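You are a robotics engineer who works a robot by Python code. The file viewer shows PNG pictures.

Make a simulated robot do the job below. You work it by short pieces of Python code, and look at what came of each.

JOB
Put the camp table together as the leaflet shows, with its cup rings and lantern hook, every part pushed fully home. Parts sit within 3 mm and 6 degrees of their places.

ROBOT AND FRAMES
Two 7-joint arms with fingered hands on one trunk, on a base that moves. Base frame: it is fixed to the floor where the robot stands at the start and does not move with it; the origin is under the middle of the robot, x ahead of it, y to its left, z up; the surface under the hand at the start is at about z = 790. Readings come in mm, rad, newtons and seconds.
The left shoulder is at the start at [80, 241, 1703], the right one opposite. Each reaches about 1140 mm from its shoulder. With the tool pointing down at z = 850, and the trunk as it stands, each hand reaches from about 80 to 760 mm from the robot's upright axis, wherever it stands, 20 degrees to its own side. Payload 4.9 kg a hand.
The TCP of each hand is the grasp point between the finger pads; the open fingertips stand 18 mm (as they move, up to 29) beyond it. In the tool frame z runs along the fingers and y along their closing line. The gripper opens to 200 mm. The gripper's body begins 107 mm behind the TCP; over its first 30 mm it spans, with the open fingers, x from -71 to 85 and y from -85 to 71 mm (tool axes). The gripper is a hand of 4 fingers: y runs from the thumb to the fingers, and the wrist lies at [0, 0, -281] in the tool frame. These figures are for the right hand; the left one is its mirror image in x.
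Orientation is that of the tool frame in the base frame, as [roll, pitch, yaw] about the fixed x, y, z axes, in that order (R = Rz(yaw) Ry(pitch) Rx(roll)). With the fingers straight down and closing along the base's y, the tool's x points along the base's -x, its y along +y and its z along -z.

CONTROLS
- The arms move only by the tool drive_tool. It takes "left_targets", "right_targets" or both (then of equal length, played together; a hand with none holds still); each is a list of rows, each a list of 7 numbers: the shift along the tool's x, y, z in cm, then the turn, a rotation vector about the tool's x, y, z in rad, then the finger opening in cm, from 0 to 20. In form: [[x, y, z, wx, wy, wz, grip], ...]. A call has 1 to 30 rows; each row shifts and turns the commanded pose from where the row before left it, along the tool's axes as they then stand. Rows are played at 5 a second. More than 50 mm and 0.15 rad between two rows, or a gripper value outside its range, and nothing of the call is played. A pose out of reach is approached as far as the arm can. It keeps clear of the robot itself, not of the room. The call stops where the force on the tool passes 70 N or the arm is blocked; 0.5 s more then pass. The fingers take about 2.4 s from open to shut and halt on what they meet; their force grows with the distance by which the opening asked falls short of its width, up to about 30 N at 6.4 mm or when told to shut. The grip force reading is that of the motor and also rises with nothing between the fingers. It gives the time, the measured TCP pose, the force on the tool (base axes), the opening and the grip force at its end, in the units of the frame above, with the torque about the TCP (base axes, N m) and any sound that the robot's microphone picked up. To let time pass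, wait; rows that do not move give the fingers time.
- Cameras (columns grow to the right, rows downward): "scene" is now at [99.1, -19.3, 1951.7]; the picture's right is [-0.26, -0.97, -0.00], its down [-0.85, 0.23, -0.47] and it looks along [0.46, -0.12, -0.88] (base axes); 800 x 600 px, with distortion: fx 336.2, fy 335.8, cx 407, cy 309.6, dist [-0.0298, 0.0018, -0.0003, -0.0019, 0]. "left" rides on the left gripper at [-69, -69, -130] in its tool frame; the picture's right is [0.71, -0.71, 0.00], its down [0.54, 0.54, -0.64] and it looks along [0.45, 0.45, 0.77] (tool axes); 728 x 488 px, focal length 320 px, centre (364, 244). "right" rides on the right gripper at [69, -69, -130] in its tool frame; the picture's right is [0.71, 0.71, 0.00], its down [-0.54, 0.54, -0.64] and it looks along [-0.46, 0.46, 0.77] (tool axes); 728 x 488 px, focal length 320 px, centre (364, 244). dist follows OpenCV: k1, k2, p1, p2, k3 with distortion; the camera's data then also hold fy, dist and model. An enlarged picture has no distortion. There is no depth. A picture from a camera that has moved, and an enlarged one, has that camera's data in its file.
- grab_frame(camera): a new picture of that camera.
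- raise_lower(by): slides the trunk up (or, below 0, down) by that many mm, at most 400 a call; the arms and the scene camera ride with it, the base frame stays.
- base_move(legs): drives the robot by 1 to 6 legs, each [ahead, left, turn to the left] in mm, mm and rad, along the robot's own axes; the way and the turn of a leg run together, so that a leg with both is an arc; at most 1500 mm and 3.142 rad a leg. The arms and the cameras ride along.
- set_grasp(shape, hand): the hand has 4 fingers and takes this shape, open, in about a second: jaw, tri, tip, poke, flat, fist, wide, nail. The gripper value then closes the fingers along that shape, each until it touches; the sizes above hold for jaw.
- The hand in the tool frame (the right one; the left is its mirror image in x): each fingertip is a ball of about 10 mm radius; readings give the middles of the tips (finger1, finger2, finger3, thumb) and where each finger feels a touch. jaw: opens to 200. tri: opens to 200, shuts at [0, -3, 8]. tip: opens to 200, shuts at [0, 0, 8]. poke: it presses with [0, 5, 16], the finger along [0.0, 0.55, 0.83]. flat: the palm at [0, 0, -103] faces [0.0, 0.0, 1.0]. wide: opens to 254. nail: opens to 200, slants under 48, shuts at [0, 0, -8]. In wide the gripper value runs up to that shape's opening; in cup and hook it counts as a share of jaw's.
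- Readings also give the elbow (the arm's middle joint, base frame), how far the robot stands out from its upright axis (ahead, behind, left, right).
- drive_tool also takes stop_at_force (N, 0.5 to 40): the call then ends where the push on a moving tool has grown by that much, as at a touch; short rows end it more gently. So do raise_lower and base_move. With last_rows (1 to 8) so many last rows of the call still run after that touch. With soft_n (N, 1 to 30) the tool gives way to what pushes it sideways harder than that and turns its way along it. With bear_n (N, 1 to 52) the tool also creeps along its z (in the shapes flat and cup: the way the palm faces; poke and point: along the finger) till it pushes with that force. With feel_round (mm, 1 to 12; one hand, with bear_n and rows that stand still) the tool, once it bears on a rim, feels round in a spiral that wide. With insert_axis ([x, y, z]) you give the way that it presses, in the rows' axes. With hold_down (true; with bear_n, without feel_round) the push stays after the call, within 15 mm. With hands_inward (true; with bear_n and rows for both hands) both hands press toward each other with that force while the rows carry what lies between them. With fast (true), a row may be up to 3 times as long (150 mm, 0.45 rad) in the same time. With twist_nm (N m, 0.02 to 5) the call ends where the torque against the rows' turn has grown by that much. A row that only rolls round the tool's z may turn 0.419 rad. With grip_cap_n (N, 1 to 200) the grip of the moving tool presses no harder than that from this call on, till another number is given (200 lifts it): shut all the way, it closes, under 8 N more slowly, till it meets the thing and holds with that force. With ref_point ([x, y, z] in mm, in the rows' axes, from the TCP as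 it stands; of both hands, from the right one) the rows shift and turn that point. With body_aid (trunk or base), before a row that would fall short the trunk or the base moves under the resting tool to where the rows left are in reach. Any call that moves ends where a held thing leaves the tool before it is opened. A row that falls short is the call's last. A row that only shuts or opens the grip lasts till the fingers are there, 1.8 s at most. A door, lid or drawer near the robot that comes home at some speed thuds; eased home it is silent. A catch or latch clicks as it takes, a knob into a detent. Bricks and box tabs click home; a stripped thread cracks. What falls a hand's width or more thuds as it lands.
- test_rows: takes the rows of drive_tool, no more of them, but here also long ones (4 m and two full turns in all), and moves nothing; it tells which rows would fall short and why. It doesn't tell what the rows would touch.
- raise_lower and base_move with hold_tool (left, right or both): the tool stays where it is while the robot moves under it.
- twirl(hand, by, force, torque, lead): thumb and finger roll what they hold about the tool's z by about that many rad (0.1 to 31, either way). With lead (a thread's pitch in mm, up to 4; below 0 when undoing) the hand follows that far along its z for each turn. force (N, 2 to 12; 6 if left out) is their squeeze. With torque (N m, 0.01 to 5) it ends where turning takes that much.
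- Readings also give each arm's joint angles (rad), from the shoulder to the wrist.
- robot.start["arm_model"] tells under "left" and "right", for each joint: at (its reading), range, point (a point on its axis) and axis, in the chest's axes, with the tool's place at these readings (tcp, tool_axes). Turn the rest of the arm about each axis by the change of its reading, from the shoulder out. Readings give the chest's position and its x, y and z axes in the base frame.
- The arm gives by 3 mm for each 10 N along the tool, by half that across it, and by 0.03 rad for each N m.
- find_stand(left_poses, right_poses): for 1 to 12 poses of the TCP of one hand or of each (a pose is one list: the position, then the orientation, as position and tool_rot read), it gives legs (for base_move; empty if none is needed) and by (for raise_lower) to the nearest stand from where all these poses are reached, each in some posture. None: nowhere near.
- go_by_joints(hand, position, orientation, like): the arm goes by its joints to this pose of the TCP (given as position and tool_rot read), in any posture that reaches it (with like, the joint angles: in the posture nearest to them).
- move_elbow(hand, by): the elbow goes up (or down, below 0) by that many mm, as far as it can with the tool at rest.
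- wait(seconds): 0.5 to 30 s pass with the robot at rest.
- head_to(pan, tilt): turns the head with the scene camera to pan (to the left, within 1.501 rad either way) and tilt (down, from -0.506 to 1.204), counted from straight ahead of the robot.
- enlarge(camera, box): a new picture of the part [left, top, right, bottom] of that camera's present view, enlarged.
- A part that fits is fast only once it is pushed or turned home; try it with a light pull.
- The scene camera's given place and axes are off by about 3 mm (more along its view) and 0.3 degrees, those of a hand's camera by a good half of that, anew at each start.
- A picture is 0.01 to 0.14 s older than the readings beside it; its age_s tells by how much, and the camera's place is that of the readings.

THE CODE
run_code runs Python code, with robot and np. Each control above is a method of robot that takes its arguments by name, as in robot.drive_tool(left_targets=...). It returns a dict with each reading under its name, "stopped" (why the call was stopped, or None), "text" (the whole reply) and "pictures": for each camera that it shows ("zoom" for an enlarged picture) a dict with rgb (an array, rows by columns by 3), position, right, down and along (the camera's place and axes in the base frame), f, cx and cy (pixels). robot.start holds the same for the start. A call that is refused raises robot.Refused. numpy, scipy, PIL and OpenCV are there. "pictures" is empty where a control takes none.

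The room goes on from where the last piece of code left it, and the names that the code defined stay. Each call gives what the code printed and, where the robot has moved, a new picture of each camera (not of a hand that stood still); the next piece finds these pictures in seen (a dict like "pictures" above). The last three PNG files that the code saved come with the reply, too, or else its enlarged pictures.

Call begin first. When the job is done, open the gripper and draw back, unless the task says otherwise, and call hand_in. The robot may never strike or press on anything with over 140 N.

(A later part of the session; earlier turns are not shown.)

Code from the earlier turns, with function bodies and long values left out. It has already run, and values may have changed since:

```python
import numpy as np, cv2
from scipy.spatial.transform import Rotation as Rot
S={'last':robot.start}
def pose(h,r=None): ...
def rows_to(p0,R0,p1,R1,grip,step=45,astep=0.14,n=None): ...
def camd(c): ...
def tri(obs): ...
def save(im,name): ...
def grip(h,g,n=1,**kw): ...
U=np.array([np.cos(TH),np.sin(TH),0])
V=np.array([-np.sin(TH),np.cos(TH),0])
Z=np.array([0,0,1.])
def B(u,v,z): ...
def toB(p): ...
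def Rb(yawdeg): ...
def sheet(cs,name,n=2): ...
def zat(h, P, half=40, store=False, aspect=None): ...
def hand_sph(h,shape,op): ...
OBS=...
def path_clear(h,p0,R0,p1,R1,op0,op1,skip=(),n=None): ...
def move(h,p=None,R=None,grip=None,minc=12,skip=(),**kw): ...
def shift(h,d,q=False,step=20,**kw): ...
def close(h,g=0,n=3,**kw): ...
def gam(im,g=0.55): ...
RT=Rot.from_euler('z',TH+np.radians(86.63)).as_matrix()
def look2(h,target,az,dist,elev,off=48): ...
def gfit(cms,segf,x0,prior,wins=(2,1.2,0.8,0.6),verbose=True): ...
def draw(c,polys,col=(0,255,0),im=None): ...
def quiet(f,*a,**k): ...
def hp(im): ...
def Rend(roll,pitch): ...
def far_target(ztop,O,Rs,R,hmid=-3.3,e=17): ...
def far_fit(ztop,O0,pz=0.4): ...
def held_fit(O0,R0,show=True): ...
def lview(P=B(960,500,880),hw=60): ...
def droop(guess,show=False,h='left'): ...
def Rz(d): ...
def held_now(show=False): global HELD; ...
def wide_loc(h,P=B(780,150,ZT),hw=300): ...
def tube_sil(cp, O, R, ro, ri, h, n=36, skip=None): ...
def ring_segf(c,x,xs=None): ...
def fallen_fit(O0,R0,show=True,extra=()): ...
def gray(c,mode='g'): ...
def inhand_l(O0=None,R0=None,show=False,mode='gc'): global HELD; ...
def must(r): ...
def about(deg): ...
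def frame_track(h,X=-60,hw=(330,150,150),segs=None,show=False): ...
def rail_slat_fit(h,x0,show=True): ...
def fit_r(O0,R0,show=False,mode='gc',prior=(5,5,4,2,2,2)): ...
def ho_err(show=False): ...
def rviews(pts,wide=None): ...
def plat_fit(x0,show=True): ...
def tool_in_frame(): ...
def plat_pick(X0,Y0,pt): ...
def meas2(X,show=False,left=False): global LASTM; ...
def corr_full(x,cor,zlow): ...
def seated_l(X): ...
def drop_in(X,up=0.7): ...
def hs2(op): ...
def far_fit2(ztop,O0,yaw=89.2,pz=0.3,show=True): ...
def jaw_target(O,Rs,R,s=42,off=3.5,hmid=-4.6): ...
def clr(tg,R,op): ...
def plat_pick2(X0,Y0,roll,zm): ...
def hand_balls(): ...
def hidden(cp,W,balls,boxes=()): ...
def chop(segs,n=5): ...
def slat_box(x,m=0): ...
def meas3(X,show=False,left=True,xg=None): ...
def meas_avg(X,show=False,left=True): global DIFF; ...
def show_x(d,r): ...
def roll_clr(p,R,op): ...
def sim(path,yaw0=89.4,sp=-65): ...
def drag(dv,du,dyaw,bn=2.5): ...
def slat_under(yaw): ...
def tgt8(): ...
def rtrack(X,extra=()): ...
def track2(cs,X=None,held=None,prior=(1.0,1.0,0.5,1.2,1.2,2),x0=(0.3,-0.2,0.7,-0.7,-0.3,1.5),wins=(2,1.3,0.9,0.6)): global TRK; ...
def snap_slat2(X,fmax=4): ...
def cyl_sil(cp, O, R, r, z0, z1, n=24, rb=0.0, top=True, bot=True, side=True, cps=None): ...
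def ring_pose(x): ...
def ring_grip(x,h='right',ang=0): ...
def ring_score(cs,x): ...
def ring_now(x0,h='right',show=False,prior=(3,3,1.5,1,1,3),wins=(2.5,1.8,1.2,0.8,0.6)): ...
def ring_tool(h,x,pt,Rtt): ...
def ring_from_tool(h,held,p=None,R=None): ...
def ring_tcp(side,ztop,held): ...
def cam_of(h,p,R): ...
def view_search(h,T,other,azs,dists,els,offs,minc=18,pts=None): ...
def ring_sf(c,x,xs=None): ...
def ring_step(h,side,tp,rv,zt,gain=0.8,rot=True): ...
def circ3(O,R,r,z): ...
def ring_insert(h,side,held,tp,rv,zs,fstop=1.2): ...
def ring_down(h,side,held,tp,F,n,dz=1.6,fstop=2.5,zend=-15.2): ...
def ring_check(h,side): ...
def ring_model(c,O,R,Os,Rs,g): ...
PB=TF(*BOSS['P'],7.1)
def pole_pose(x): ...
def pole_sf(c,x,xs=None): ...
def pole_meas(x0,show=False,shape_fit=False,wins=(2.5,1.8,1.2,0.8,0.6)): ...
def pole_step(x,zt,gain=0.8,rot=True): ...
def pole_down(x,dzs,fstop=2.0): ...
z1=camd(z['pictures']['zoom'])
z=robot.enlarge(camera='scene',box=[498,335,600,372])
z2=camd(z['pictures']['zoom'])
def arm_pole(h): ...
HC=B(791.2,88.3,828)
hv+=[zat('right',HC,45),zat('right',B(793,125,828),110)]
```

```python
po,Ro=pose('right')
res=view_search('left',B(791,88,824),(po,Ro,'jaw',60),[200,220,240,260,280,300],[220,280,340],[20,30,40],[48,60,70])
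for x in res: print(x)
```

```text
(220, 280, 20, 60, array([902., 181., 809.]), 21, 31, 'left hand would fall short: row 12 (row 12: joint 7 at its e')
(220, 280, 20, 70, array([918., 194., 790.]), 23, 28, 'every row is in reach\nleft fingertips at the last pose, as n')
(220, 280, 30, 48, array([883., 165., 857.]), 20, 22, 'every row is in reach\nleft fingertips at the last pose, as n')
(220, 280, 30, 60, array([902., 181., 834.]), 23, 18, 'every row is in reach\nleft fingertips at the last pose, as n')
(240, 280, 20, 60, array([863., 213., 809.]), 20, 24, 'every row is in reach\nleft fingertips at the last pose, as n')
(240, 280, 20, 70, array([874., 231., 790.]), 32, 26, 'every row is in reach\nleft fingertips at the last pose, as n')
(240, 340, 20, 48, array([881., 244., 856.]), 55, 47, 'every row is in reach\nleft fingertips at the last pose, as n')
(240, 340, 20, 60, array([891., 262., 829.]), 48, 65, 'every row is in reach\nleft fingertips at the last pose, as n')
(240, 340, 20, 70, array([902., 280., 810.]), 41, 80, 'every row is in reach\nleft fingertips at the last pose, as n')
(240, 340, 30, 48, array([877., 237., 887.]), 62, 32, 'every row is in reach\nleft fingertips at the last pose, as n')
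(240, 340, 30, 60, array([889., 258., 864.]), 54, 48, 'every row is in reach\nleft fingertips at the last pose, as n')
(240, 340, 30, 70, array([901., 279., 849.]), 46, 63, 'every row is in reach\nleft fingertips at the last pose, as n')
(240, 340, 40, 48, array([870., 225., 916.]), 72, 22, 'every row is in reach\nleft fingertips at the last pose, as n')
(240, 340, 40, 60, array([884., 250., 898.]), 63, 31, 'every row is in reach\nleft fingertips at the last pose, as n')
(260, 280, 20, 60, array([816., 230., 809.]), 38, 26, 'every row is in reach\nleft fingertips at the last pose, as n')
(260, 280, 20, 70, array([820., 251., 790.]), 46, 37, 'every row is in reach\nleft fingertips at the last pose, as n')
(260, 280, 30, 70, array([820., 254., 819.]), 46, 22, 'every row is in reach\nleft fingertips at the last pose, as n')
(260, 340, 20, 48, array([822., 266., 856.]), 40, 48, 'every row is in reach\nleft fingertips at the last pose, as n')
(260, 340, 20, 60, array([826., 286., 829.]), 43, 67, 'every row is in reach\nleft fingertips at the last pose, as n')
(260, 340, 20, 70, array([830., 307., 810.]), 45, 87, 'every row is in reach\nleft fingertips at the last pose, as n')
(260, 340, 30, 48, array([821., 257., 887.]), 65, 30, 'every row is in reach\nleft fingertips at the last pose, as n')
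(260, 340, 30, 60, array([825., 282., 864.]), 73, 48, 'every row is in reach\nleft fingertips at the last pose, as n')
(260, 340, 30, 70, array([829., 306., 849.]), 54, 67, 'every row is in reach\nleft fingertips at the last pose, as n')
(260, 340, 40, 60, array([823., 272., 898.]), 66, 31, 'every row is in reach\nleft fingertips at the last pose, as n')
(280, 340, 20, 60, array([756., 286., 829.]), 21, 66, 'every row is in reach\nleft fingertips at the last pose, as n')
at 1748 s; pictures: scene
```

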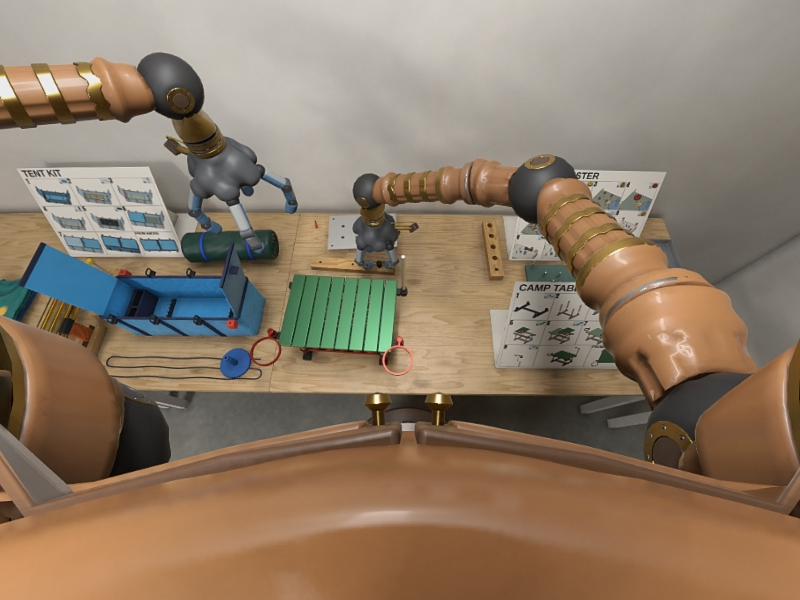

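```python
pl,Rl=look2('left',B(791,88,824),240,340,30,48)
s=hand_sph('left','jaw',140);P=pl+s[:,:3]@Rl.T;print('lowest',(P[:,2]-s[:,3]).min())
print(path_clear('left',*pose('left'),pl+Z*200+V*40,Rl,140,140))
r=must(move('left',pl+Z*200+V*40,Rl))
print(path_clear('left',*pose('left'),pl,Rl,140,140))
r=must(move('left',pl+Z*8,Rl,stop_at_force=8))
lv=[zat('left',B(791,88,824),25),zat('left',B(793,125,824),70)]
sheet([gam(c['rgb'])[::-1,::-1] for c in lv],'a.png')
```

```text
lowest 855.5425455537163
{'twister': 541.3, 'camp': 526.0, 'wall': 62.4, 'flap': 45.5, 'tentbox': 209.0, 'gear': 396.5, 'roll': 184.4, 'tentleaf': 357.3, 'legFR': 352.0, 'legFL': 265.2, 'legBR': 288.0, 'legBL': 197.1, 'rack': 531.3, 'table': 166.4, 'ringR': 335.9, 'hook': 263.6, 'ringL': 225.6, 'pole': 253.0, 'other': 66.9}
left B [ 873.6  277.6 1087.1] yaw 104.5 zdir [-0.102, -0.177, -0.979] F [-0.7  0.3  0.7] T [-0.01 -0.02 -0.03] w 138.6 gf 0.0 q [0.74, 1.48, -1.83, 1.3, 1.76, -1.29, -2.38] 
{'twister': 491.4, 'camp': 520.6, 'wall': 62.4, 'flap': 159.8, 'tentbox': 188.9, 'gear': 387.2, 'roll': 96.8, 'tentleaf': 350.9, 'legFR': 329.7, 'legFL': 287.4, 'legBR': 211.7, 'legBL': 142.1, 'rack': 425.7, 'table': 110.4, 'ringR': 337.3, 'hook': 68.4, 'ringL': 284.4, 'pole': 255.0, 'other': 33.1}
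left B [877.5 236.6 895.6] yaw 104.4 zdir [-0.104, -0.179, -0.978] F [-0.7  1.3  0.2] T [-0.04 -0.02 -0.01] w 138.6 gf 0.1 q [0.56, 1.22, -1.9, 0.98, 1.67, -1.13, -2.49]
at 1758 s; pictures: scene, left, a.png
```

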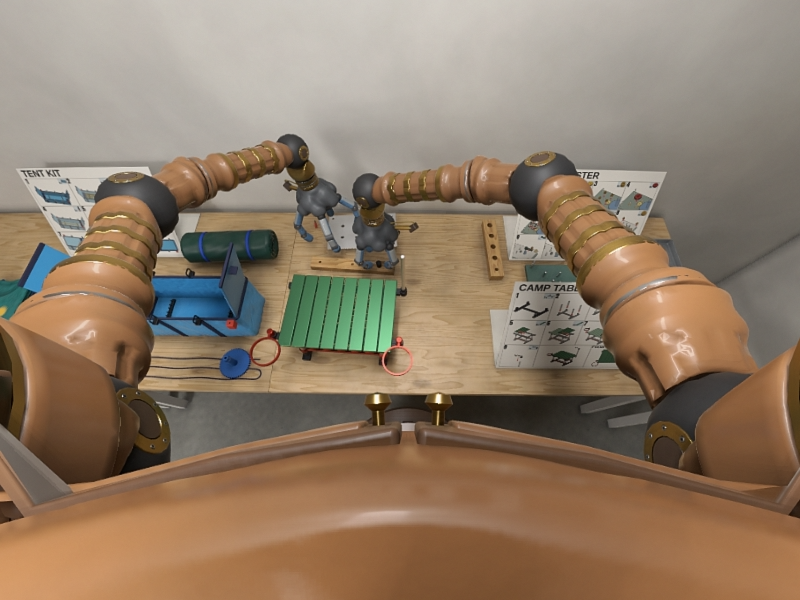

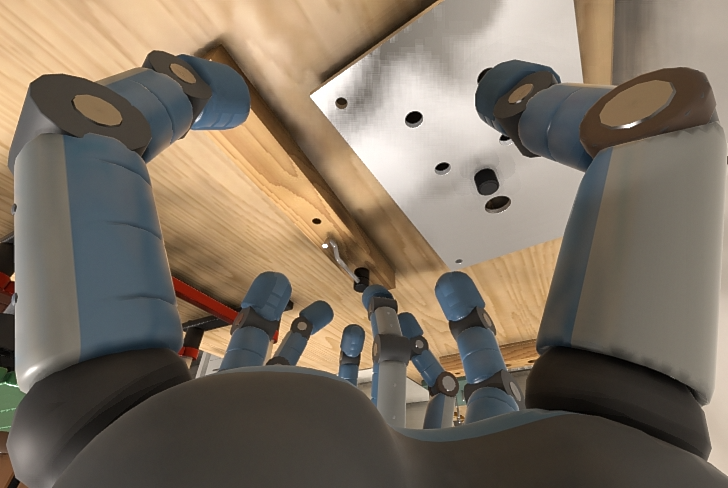

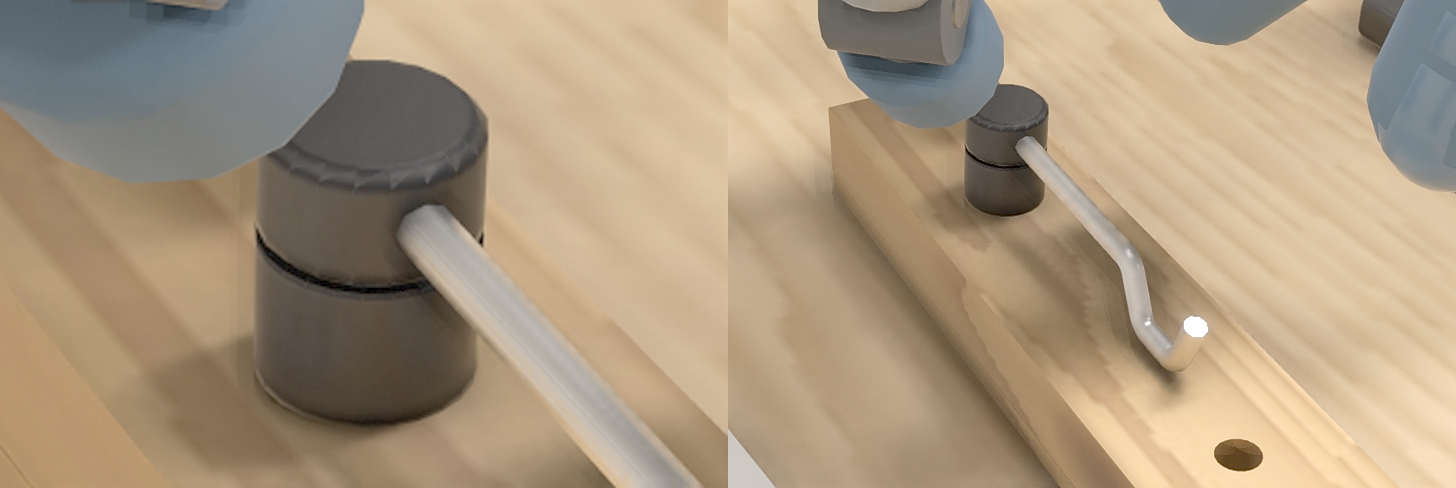

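```python
# hand picked points
top=tri([(hv[4],(362,280)),(lv[0],(727-374,487-118))]);print('top',top if not isinstance(top,tuple) else top, )
tip=tri([(hv[5],(1080-728,1337-976)),(lv[1],(727-(1195-728),487-326))]);print('tip',tip)
def TB(x): 
    x=x[0] if isinstance(x,tuple) else x
    return toB(x)
print(TB(top),TB(tip))
```

```text
top (array([ 786.82, -119.58,  834.34]), [0.44, 0.44])
tip (array([809.21, -51.69, 827.35]), [0.5, 0.5])
[790.96  88.14 834.34] [795.02 159.51 827.35]
at 1758 s; pictures: none, as the robot has not moved
```

```python
CG=dict(r=8.3,H=22.0,g=10.0)
def cap_segs(c,O,R,r,H,g,wire=True):
    # O = top centre
    s=cyl_sil(c['p'],O,R,r,-H,0,rb=1.2)
    return s
def capsf0(c,x,xf=None):
    O=B(791+x[0],88.1+x[1],834.3+x[2]);R=Rot.from_rotvec(np.radians(x[3]*U+x[4]*V)).as_matrix()
    xf=x if xf is None else xf
    Of=B(791+xf[0],88.1+xf[1],834.3+xf[2]);Rf=Rot.from_rotvec(np.radians(xf[3]*U+xf[4]*V)).as_matrix()
    return cyl_sil(c['p'],O,R,x[5],-x[6],0,rb=1.2,cps=Rf.T@(c['p']-Of))
x=gfit([(hv[4],'g'),(lv[0],'g')],capsf0,np.array([0,0,0,0,0,8.3,22.]),(2,2,2,2,2,1,3),wins=(2,1.2,0.8,0.6));print(x)
sheet([draw(c,[np.array(s) for s in capsf0(c,x)],(255,0,255),im=gam(c['rgb'])) for c in (hv[4],lv[0])],'a.png')
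xc0=x
```

```text
gfit [(46, 0.14), (39, 0.22)]
[ 0.09 -0.49  0.74 -0.66  0.56  8.03 22.51]
at 1758 s; pictures: a.png
```

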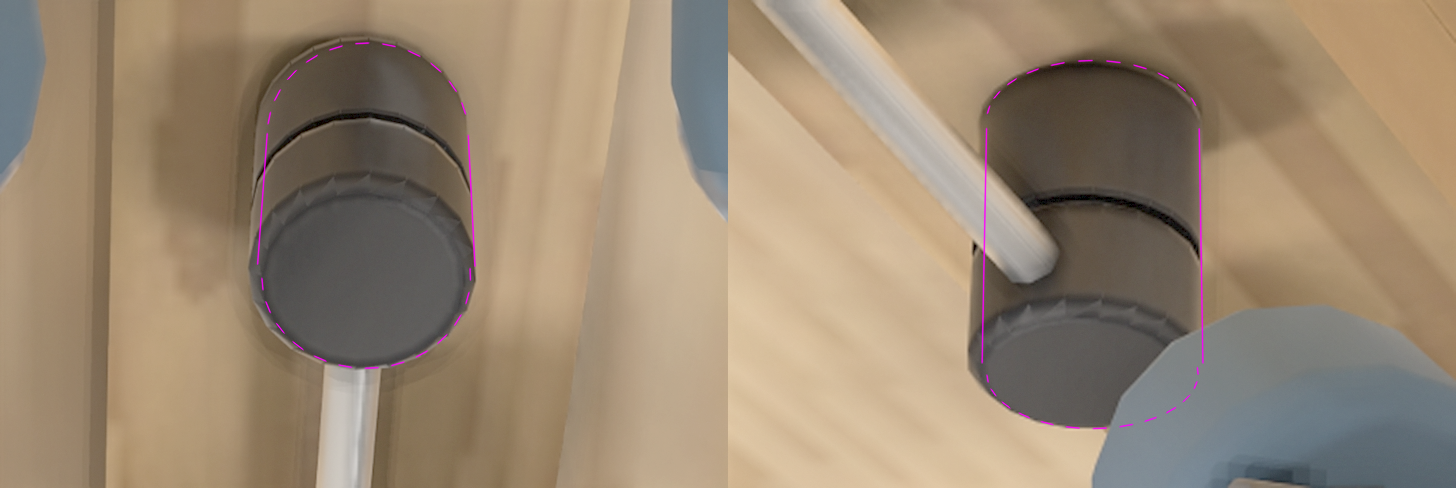

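```python
_gray0=gray
def gray(c,mode):
    if mode=='l': return _gray0(c,'g')
    return _gray0(c,mode)
x=gfit([(hv[4],'l'),(lv[0],'l')],capsf0,np.array([0,0,0,0,0,8.4,22.]),(2,2,2,2,2,1,3),wins=(1.5,1.2,0.8,0.6));print(x)
xc0=x
r=must(move('right',B(791.2,88,856),Rb(41.7),grip=4.5,skip=('hook',),stop_at_force=5))
c=zat('right',HC,50)
def capsf1(c,x,xf=None): return capsf0(c,np.r_[x[:2],xc0[2:]],None if xf is None else np.r_[xf[:2],xc0[2:]])
x=gfit([(c,'l')],capsf1,xc0[:2].copy(),(3,3),wins=(2,1.2,0.8,0.6));print(x, 'cap-hand',toB(B(791+x[0],88.1+x[1],0)-pose('right')[0]))
sheet([draw(c,[np.array(s) for s in capsf1(c,x)],(255,0,255),im=gam(c['rgb'])),draw(lv[0],[np.array(s) for s in capsf0(lv[0],xc0)],(255,0,255),im=gam(lv[0]['rgb']))],'a.png')
```

```text
gfit [(45, 0.15), (44, 0.21)]
[ 0.14 -0.53  0.79 -0.24  0.65  8.13 22.62]
right B [791.6  88.5 856. ] yaw 41.9 zdir [0.004, -0.004, -1.0] F [-0.1 -0.7 -0.4] T [ 0.03 -0.    0.  ] w 44.0 gf 0.1 q [0.03, 1.18, -1.94, 1.04, 1.38, -1.07, -1.15] 
gfit [(47, 0.21)]
[-0.11 -1.58] cap-hand [  -0.68   -1.96 -856.  ]
at 1759 s; pictures: scene, right, a.png
```

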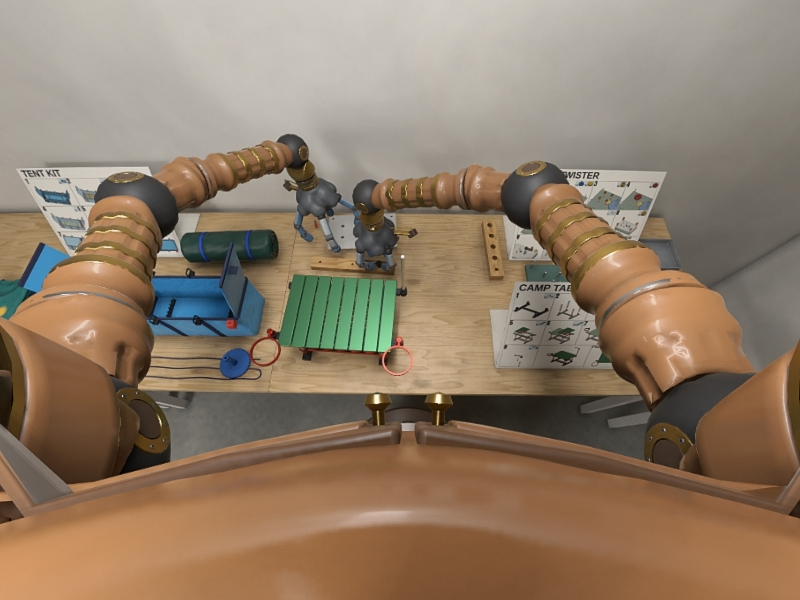

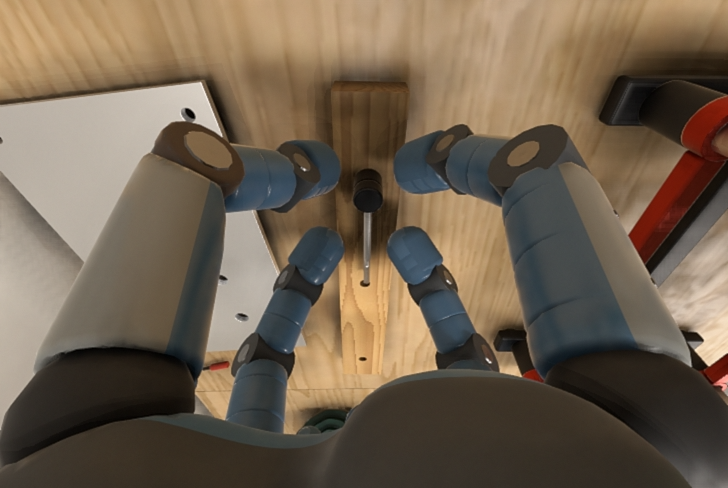

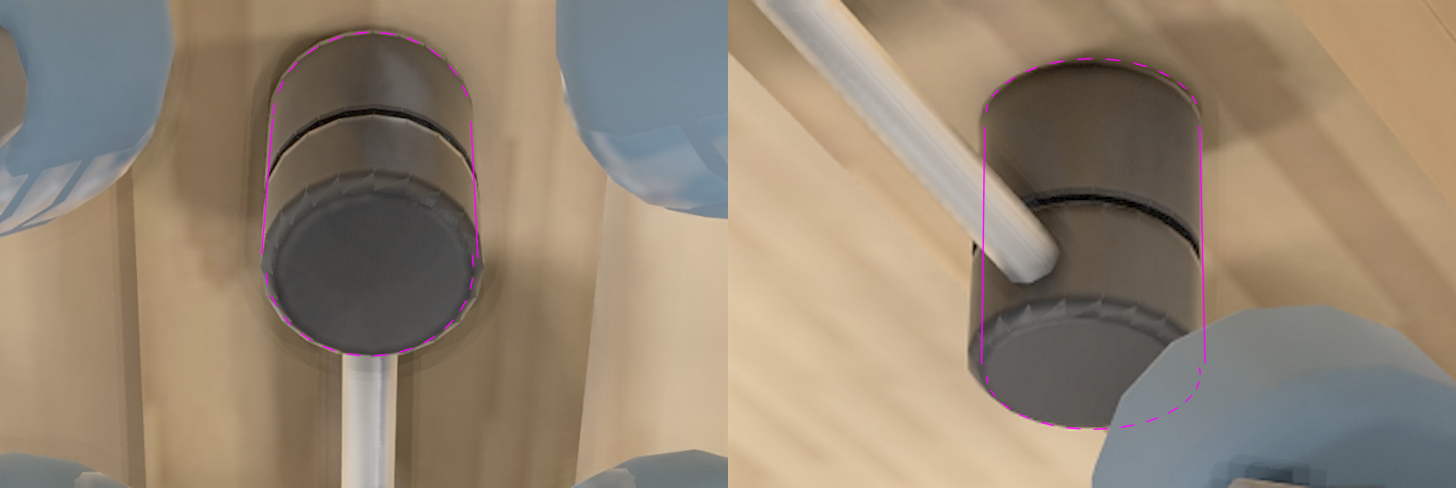

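```python
r=shift('right',-0.6*U-1.3*V-Z*18.5,step=5,stop_at_force=3)
r=grip('right',2.8,3)
c=zat('right',HC,50)
x=gfit([(c,'l')],capsf1,xc0[:2].copy(),(3,3),wins=(2,1.2,0.8,0.6));print(x, 'cap-hand',toB(B(791+x[0],88.1+x[1],0)-pose('right')[0]))
print([toB(t).round(1) for t in (r['right_fingertips'].values() if isinstance(r['right_fingertips'],dict) else r['right_fingertips'])])
l=zat('left',B(791,88,824),45)
sheet([draw(c,[np.array(s) for s in capsf1(c,x)],(255,0,255),im=gam(c['rgb'])),gam(l['rgb'])[::-1,::-1]],'a.png')
```

```text
right B [790.6  87.6 838.1] yaw 41.9 zdir [0.004, -0.004, -1.0] F [ 0.1  0.  -0.3] T [0.02 0.04 0.02] w 44.6 gf 0.1 q [0.01, 1.15, -1.94, 1.0, 1.37, -1.05, -1.17] 
gfit [(47, 0.12)]
[ 1.33 -1.21] cap-hand [   1.35   -0.71 -838.  ]
[array([22.1,  5.7,  8.6]), array([-5.9, 21.5,  7.8]), array([-22.1,  -6.4,   7.8]), array([  5.5, -23.5,   8.2])]
at 1762 s; pictures: scene, right, a.png
```

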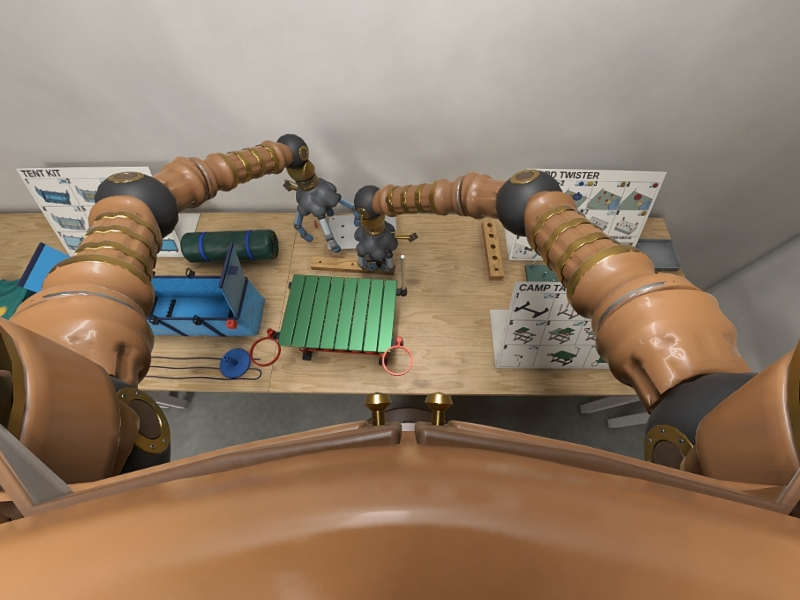

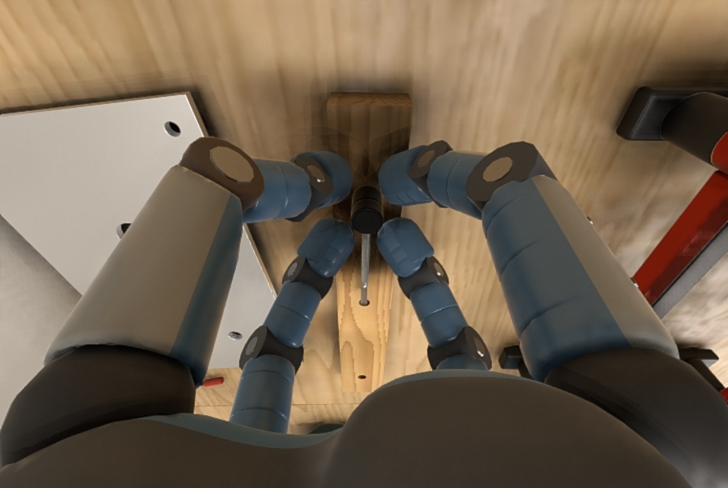

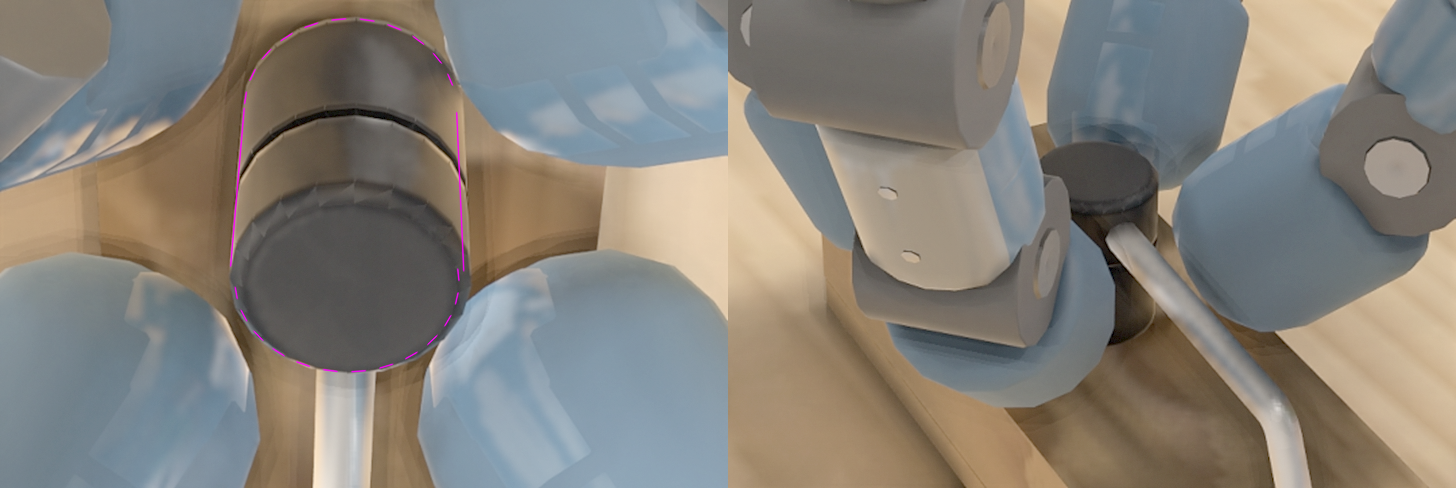

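```python
r=shift('right',-Z*1.3+U*0.5,step=2,stop_at_force=3)
r=close('right',0,4,grip_cap_n=10)
OBS.pop('hook',None)
c0g=zat('right',HC,50)
r=shift('right',Z*5,step=2.5,stop_at_force=6)
r=shift('right',Z*20,step=5,stop_at_force=6)
print(r.get('right_touch'))
p,R=pose('right')
c=zat('right',p-Z*8,50);l=zat('left',p-Z*15,55)
sheet([gam(c0g['rgb']),gam(c['rgb']),gam(l['rgb'])[::-1,::-1]],'a.png')
```

```text
right B [791.1  85.5 835.7] yaw 41.9 zdir [0.004, -0.004, -1.0] F [-0.2 -0.3  0.5] T [0.   0.03 0.02] w 28.1 gf 0.2 q [0.01, 1.15, -1.94, 0.99, 1.37, -1.05, -1.18] 
right B [791.1  85.7 835.7] yaw 41.9 zdir [0.004, -0.004, -1.0] F [-0.2  0.  -0.3] T [-0.01  0.01  0.02] w 13.4 gf 7.3 q [0.01, 1.15, -1.94, 0.99, 1.37, -1.05, -1.18] 
   tips [[14.5, 0.0, 7.3], [-0.5, 18.0, 8.6], [-16.0, 0.1, 7.7], [-0.4, -15.3, 7.1]]
right B [792.8  85.4 840.9] yaw 41.9 zdir [0.004, -0.004, -1.0] F [-0.1 -0.8  0.4] T [0.01 0.08 0.  ] w 13.4 gf 6.9 q [0.02, 1.16, -1.94, 1.0, 1.37, -1.05, -1.17] 
right B [791.2  87.2 861. ] yaw 41.9 zdir [0.004, -0.006, -1.0] F [-0.1 -0.5  0.1] T [ 0.01 -0.03  0.  ] w 13.4 gf 6.9 q [0.04, 1.19, -1.95, 1.06, 1.38, -1.07, -1.14] 
[[8.4, 1.3, 8.1], [-0.1, 10.4, 7.8], [-9.5, 0.7, 7.9], [-0.3, -7.4, 7.1]]
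at 1767 s; pictures: scene, right, a.png
```

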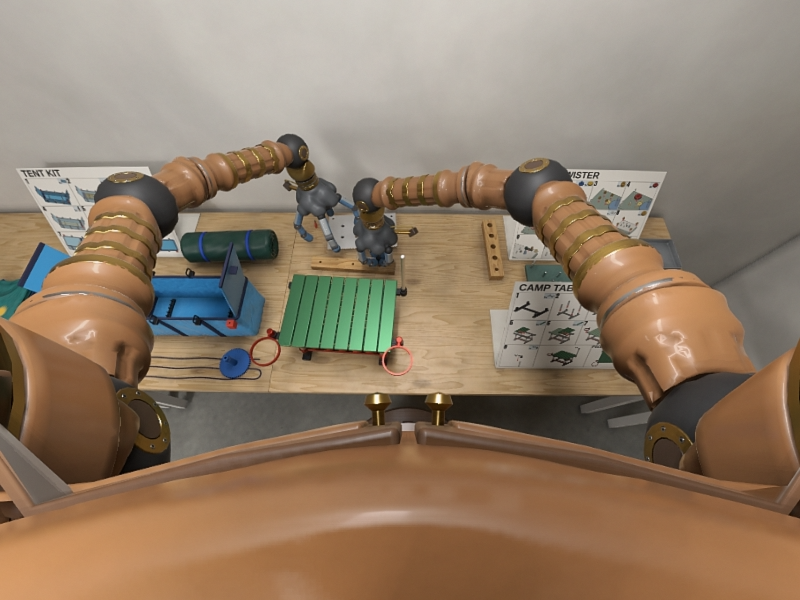

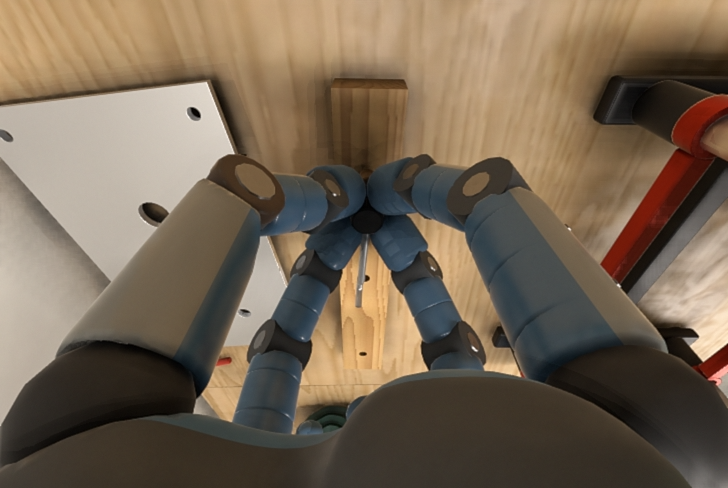

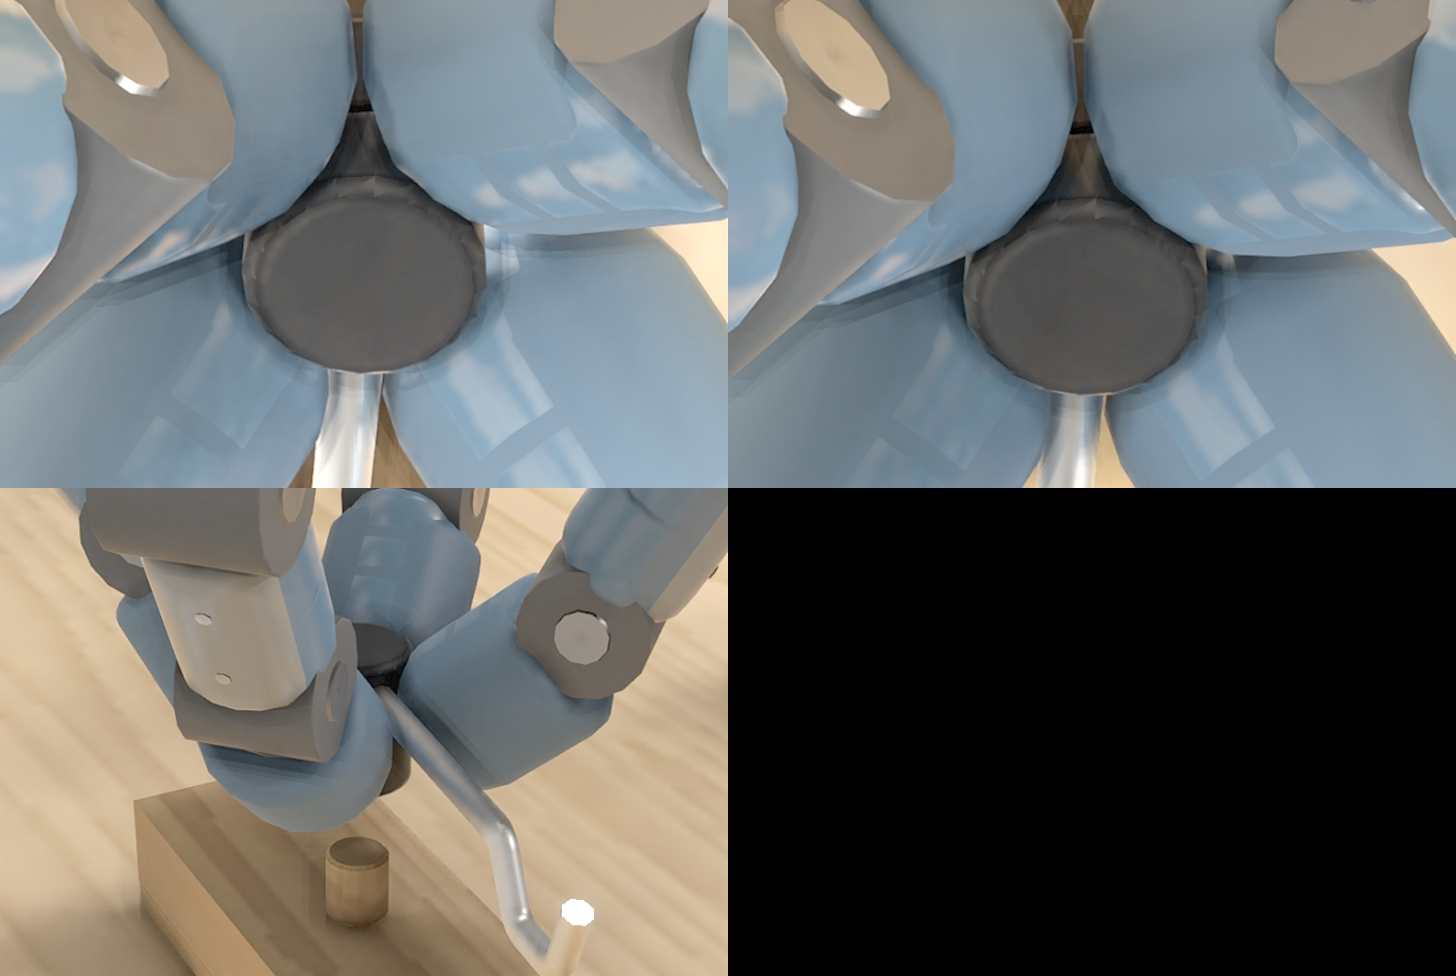

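```python
p,R=pose('left')
r=must(move('left',p+Z*200+V*50,R))
r=must(move('right',B(791,87,1000),Rb(41.7),step=25))
r=must(move('right',B(770,70,1185),Rb(41.7),step=25))
PT=PB+Z*168.8
r=must(move('right',PT+Z*60,Rb(41.7),step=20))
print(r.get('right_touch'))
po,Ro=pose('right');po=PT+Z*25
with quiet():
    res=view_search('left',PT+Z*5,(po,Ro,'jaw',16),[185,195,270],[240,280,320],[0,8],[48,55,60],minc=22)
for x in res: print(x)
```

```text
left B [ 878.7  287.9 1096.6] yaw 104.4 zdir [-0.102, -0.178, -0.979] F [-0.2  0.1  0.1] T [0.02 0.01 0.02] w 138.6 gf 0.0 q [0.75, 1.49, -1.82, 1.29, 1.77, -1.31, -2.39] 
right B [ 790.4   85.5 1000. ] yaw 41.4 zdir [0.002, -0.001, -1.0] F [-0.3  0.  -0.5] T [-0.03 -0.03 -0.01] w 13.1 gf 7.3 q [0.14, 1.39, -1.9, 1.35, 1.45, -1.21, -1.02] 
right B [ 769.8   70.  1184.8] yaw 41.4 zdir [0.002, -0.001, -1.0] F [ 0.2 -0.3  0.8] T [ 0.02  0.01 -0.01] w 13.1 gf 6.6 q [0.25, 1.6, -1.74, 1.6, 1.59, -1.4, -0.94] 
right B [ 626.9    2.6 1183.6] yaw 41.4 zdir [0.003, 0.006, -1.0] F [-0.1 -0.2 -0.4] T [-0.05 -0.03  0.02] w 13.7 gf 8.0 q [0.45, 1.65, -1.76, 2.1, 1.53, -1.36, -0.64] 
[[8.6, 0.6, 8.5], [0.5, 10.7, 8.0], [-8.7, 0.9, 7.9], [0.5, -7.1, 7.2]]
Traceback (most recent call last):
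  File "code304", line 9, in <module>
    with quiet():
         ~~~~~^^
TypeError: quiet() missing 1 required positional argument: 'f'
at 1774 s; pictures: scene, right, left
```

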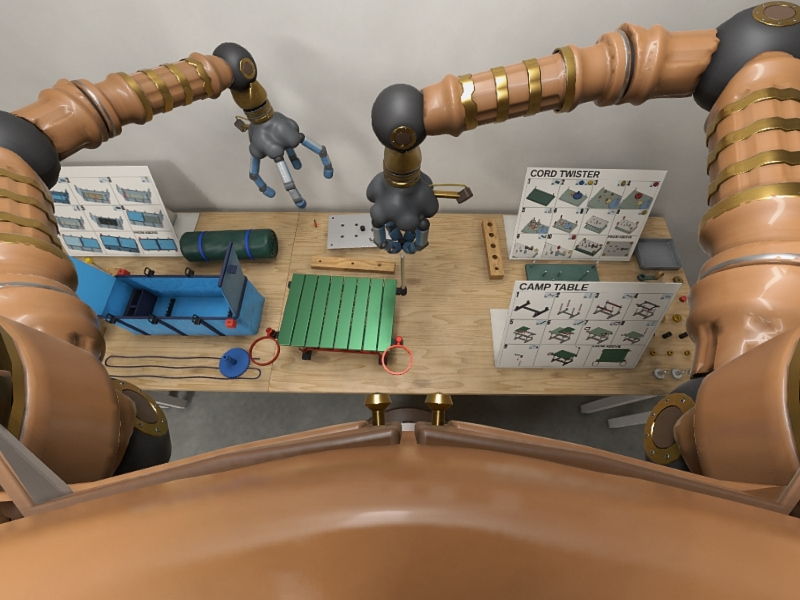

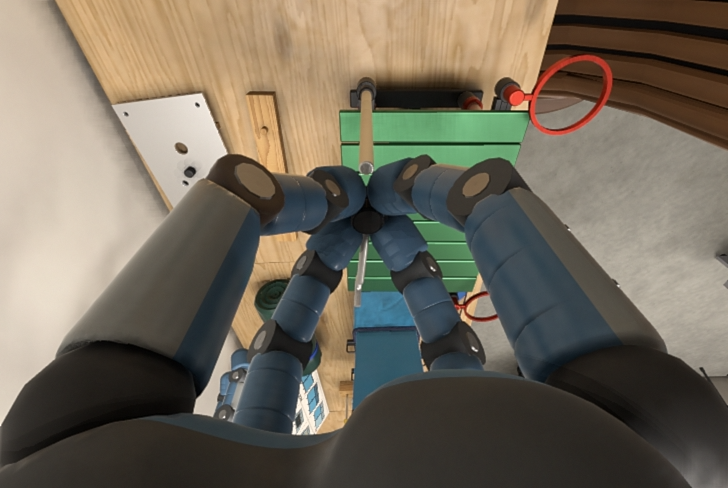

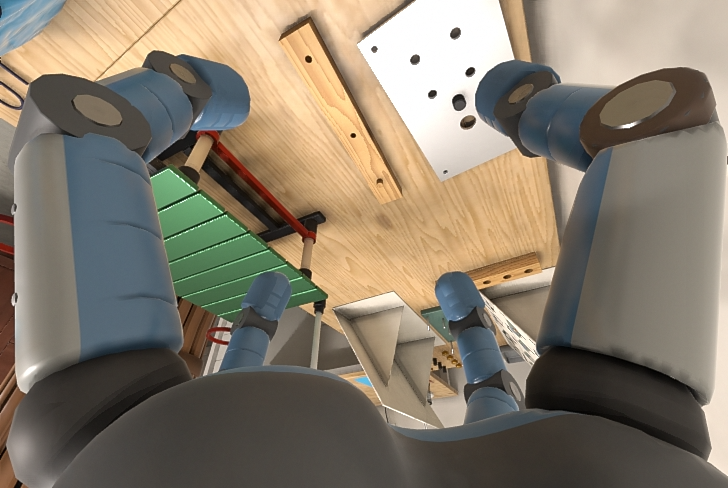

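```python
res=view_search('left',PT+Z*5,(po,Ro,'jaw',16),[180,190,266],[240,280,320],[0,8],[48,55,60],minc=22)
for x in res: print(x)
```

```text
(180, 240, 0, 60, array([ 718.,    4., 1064.]), 49, 23, 'every row is in reach\nleft fingertips at the last pose, as n')
(180, 280, 0, 48, array([ 748.,    4., 1097.]), 54, 33, 'left hand would fall short: row 12 (row 12: joint 6, 7 at it')
(180, 280, 0, 55, array([ 753.,    4., 1078.]), 75, 44, 'left hand would fall short: row 12 (row 12: joint 7 at its e')
(180, 280, 0, 60, array([ 758.,    4., 1064.]), 77, 51, 'left hand would fall short: row 12 (row 12: joint 7 at its e')
(180, 280, 8, 48, array([ 751.,    4., 1114.]), 75, 25, 'every row is in reach\nleft fingertips at the last pose, as n')
(180, 280, 8, 55, array([ 758.,    4., 1095.]), 77, 35, 'every row is in reach\nleft fingertips at the last pose, as n')
(180, 280, 8, 60, array([ 765.,    4., 1083.]), 81, 43, 'every row is in reach\nleft fingertips at the last pose, as n')
(180, 320, 0, 55, array([ 793.,    4., 1078.]), 35, 76, 'left hand would fall short: row 10, 11, 12 (row 10: joint 7 ')
(180, 320, 0, 60, array([ 798.,    4., 1064.]), 51, 84, 'left hand would fall short: row 11, 12 (row 11: joint 7 at i')
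(180, 320, 8, 48, array([ 790.,    4., 1119.]), 42, 56, 'left hand would fall short: row 11, 12 (row 11: joint 7 at i')
(180, 320, 8, 55, array([ 798.,    4., 1101.]), 64, 67, 'left hand would fall short: row 12 (row 12: joint 7 at its e')
(180, 320, 8, 60, array([ 805.,    4., 1089.]), 66, 74, 'left hand would fall short: row 12 (row 12: joint 7 at its e')
(190, 240, 0, 60, array([ 716.,   19., 1064.]), 49, 23, 'every row is in reach\nleft fingertips at the last pose, as n')
(190, 280, 0, 48, array([ 746.,   25., 1097.]), 58, 33, 'every row is in reach\nleft fingertips at the last pose, as n')
(190, 280, 0, 55, array([ 751.,   26., 1078.]), 75, 43, 'every row is in reach\nleft fingertips at the last pose, as n')
(190, 280, 0, 60, array([ 756.,   26., 1064.]), 77, 50, 'every row is in reach\nleft fingertips at the last pose, as n')
(190, 280, 8, 48, array([ 749.,   25., 1114.]), 75, 25, 'every row is in reach\nleft fingertips at the last pose, as n')
(190, 280, 8, 55, array([ 756.,   27., 1095.]), 77, 34, 'every row is in reach\nleft fingertips at the last pose, as n')
(190, 280, 8, 60, array([ 763.,   28., 1083.]), 81, 42, 'every row is in reach\nleft fingertips at the last pose, as n')
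(190, 320, 0, 55, array([ 790.,   32., 1078.]), 40, 74, 'left hand would fall short: row 12 (row 12: joint 7 at its e')
(190, 320, 0, 60, array([ 795.,   33., 1064.]), 56, 82, 'every row is in reach\nleft fingertips at the last pose, as n')
(190, 320, 8, 48, array([ 788.,   32., 1119.]), 46, 53, 'every row is in reach\nleft fingertips at the last pose, as n')
(190, 320, 8, 55, array([ 795.,   33., 1101.]), 68, 64, 'every row is in reach\nleft fingertips at the last pose, as n')
(190, 320, 8, 60, array([ 802.,   35., 1089.]), 71, 71, 'every row is in reach\nleft fingertips at the last pose, as n')
(266, 240, 0, 60, array([ 633.,   94., 1064.]), 49, 23, 'every row is in reach\nleft fingertips at the last pose, as n')
(266, 280, 0, 48, array([ 635.,  124., 1097.]), 74, 34, 'every row is in reach\nleft fingertips at the last pose, as n')
(266, 280, 0, 55, array([ 636.,  129., 1078.]), 71, 44, 'every row is in reach\nleft fingertips at the last pose, as n')
(266, 280, 0, 60, array([ 636.,  134., 1064.]), 61, 52, 'every row is in reach\nleft fingertips at the last pose, as n')
(266, 280, 8, 48, array([ 636.,  127., 1114.]), 75, 26, 'every row is in reach\nleft fingertips at the last pose, as n')
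(266, 280, 8, 55, array([ 636.,  135., 1095.]), 77, 36, 'every row is in reach\nleft fingertips at the last pose, as n')
(266, 280, 8, 60, array([ 637.,  141., 1083.]), 81, 44, 'every row is in reach\nleft fingertips at the last pose, as n')
(266, 320, 0, 48, array([ 638.,  164., 1097.]), 51, 67, 'every row is in reach\nleft fingertips at the last pose, as n')
(266, 320, 0, 55, array([ 639.,  169., 1078.]), 52, 77, 'every row is in reach\nleft fingertips at the last pose, as n')
(266, 320, 0, 60, array([ 639.,  174., 1064.]), 54, 85, 'every row is in reach\nleft fingertips at the last pose, as n')
(266, 320, 8, 48, array([ 638.,  167., 1119.]), 80, 57, 'every row is in reach\nleft fingertips at the last pose, as n')
(266, 320, 8, 55, array([ 639.,  174., 1101.]), 81, 68, 'every row is in reach\nleft fingertips at the last pose, as n')
(266, 320, 8, 60, array([ 639.,  181., 1089.]), 82, 75, 'every row is in reach\nleft fingertips at the last pose, as n')
at 1774 s; pictures: scene
```

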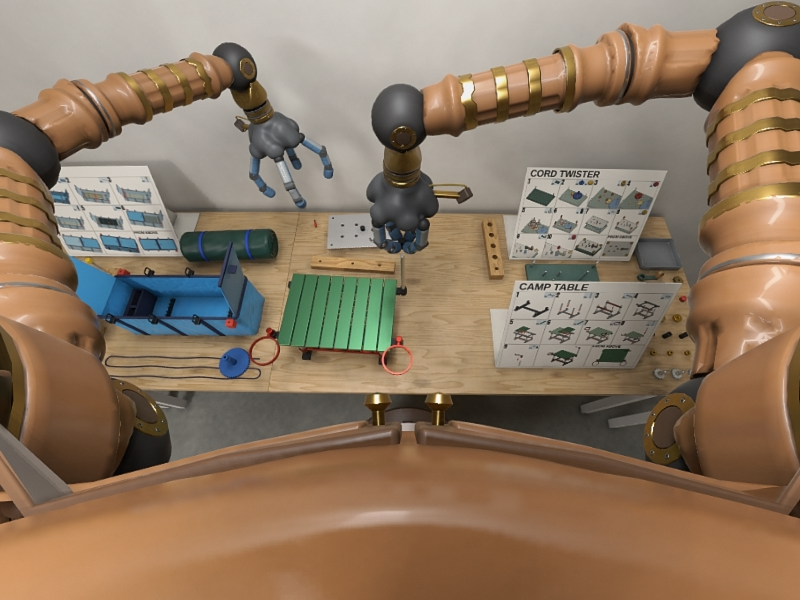

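```python
def hookobs(P):
    p,R=pose('right');a=p-Z*7;d=RT[:,0]
    t=np.clip((P-a)@d,0,75)
    return np.linalg.norm(P-a-t[:,None]*d,axis=1)-14
pl,Rl=look2('left',PT+Z*8,266,320,0,55)
pm=B(700,220,1150)
print(path_clear('left',*pose('left'),pm,Rl,140,140))
print(robot.test_rows(left_targets=rows_to(*pose('left'),pm,Rl,14,n=12))['text'][:100])
```

```text
{'twister': 549.6, 'camp': 444.6, 'wall': 62.4, 'flap': 74.7, 'tentbox': 206.9, 'gear': 388.1, 'roll': 188.6, 'tentleaf': 351.8, 'legFR': 294.5, 'legFL': 219.6, 'legBR': 251.7, 'legBL': 159.9, 'rack': 543.4, 'table': 135.0, 'ringR': 266.6, 'ringL': 187.3, 'pole': 160.1, 'other': 118.4}
every row is in reach
left fingertips at the last pose, as now bent (base frame): [[695.0, 88.0, 111
at 1774 s; pictures: scene
```

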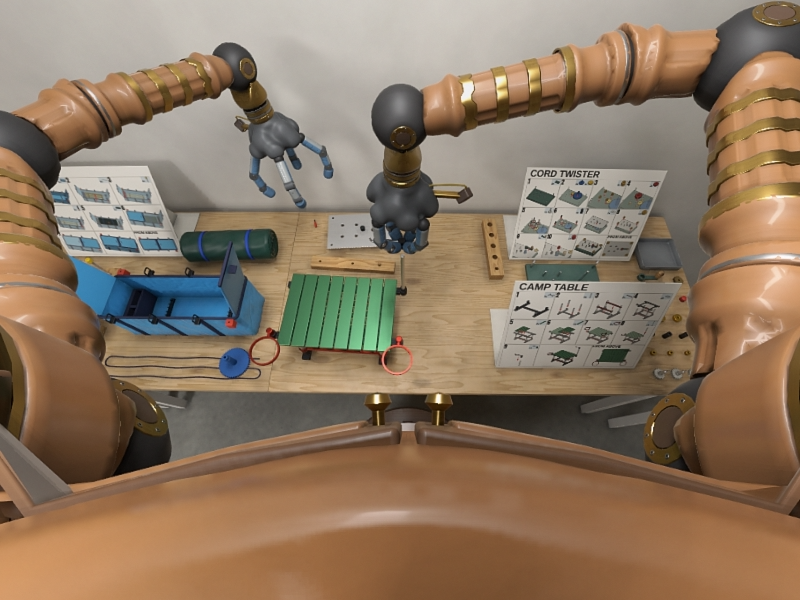

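```python
OBS['hookw']=hookobs
r=must(move('left',pm,Rl))
r=must(move('left',pl,Rl,stop_at_force=6))
r=shift('right',-Z*24,step=8,stop_at_force=2)
a1=zat('left',PT+Z*12,45);a2=zat('left',PT+Z*12,100)
b1=zat('right',PT,70)
sheet([gam(a1['rgb'])[::-1,::-1],gam(a2['rgb'])[::-1,::-1],gam(b1['rgb'])],'a.png')
```

```text
left B [ 701.2  219.5 1149.1] yaw 125.6 zdir [-0.034, -0.571, -0.82] F [ 0.1 -0.6  0.4] T [-0.02 -0.01  0.  ] w 138.6 gf 0.0 q [1.2, 1.43, -1.79, 1.93, 1.88, -1.06, -1.85] 
left B [ 639.   168.8 1079.9] yaw 125.3 zdir [-0.039, -0.573, -0.819] F [-0.2 -0.1  0.4] T [ 0.01  0.   -0.02] w 138.6 gf 0.2 q [1.21, 1.36, -1.94, 2.06, 1.69, -0.92, -1.72] 
right B [ 627.7    2.8 1158.9] yaw 41.4 zdir [-0.003, 0.003, -1.0] F [ 0.5 -0.7 -0.2] T [ 0.02 -0.    0.01] w 13.7 gf 8.1 q [0.44, 1.62, -1.8, 2.08, 1.49, -1.34, -0.64]
at 1782 s; pictures: scene, right, left, a.png
```

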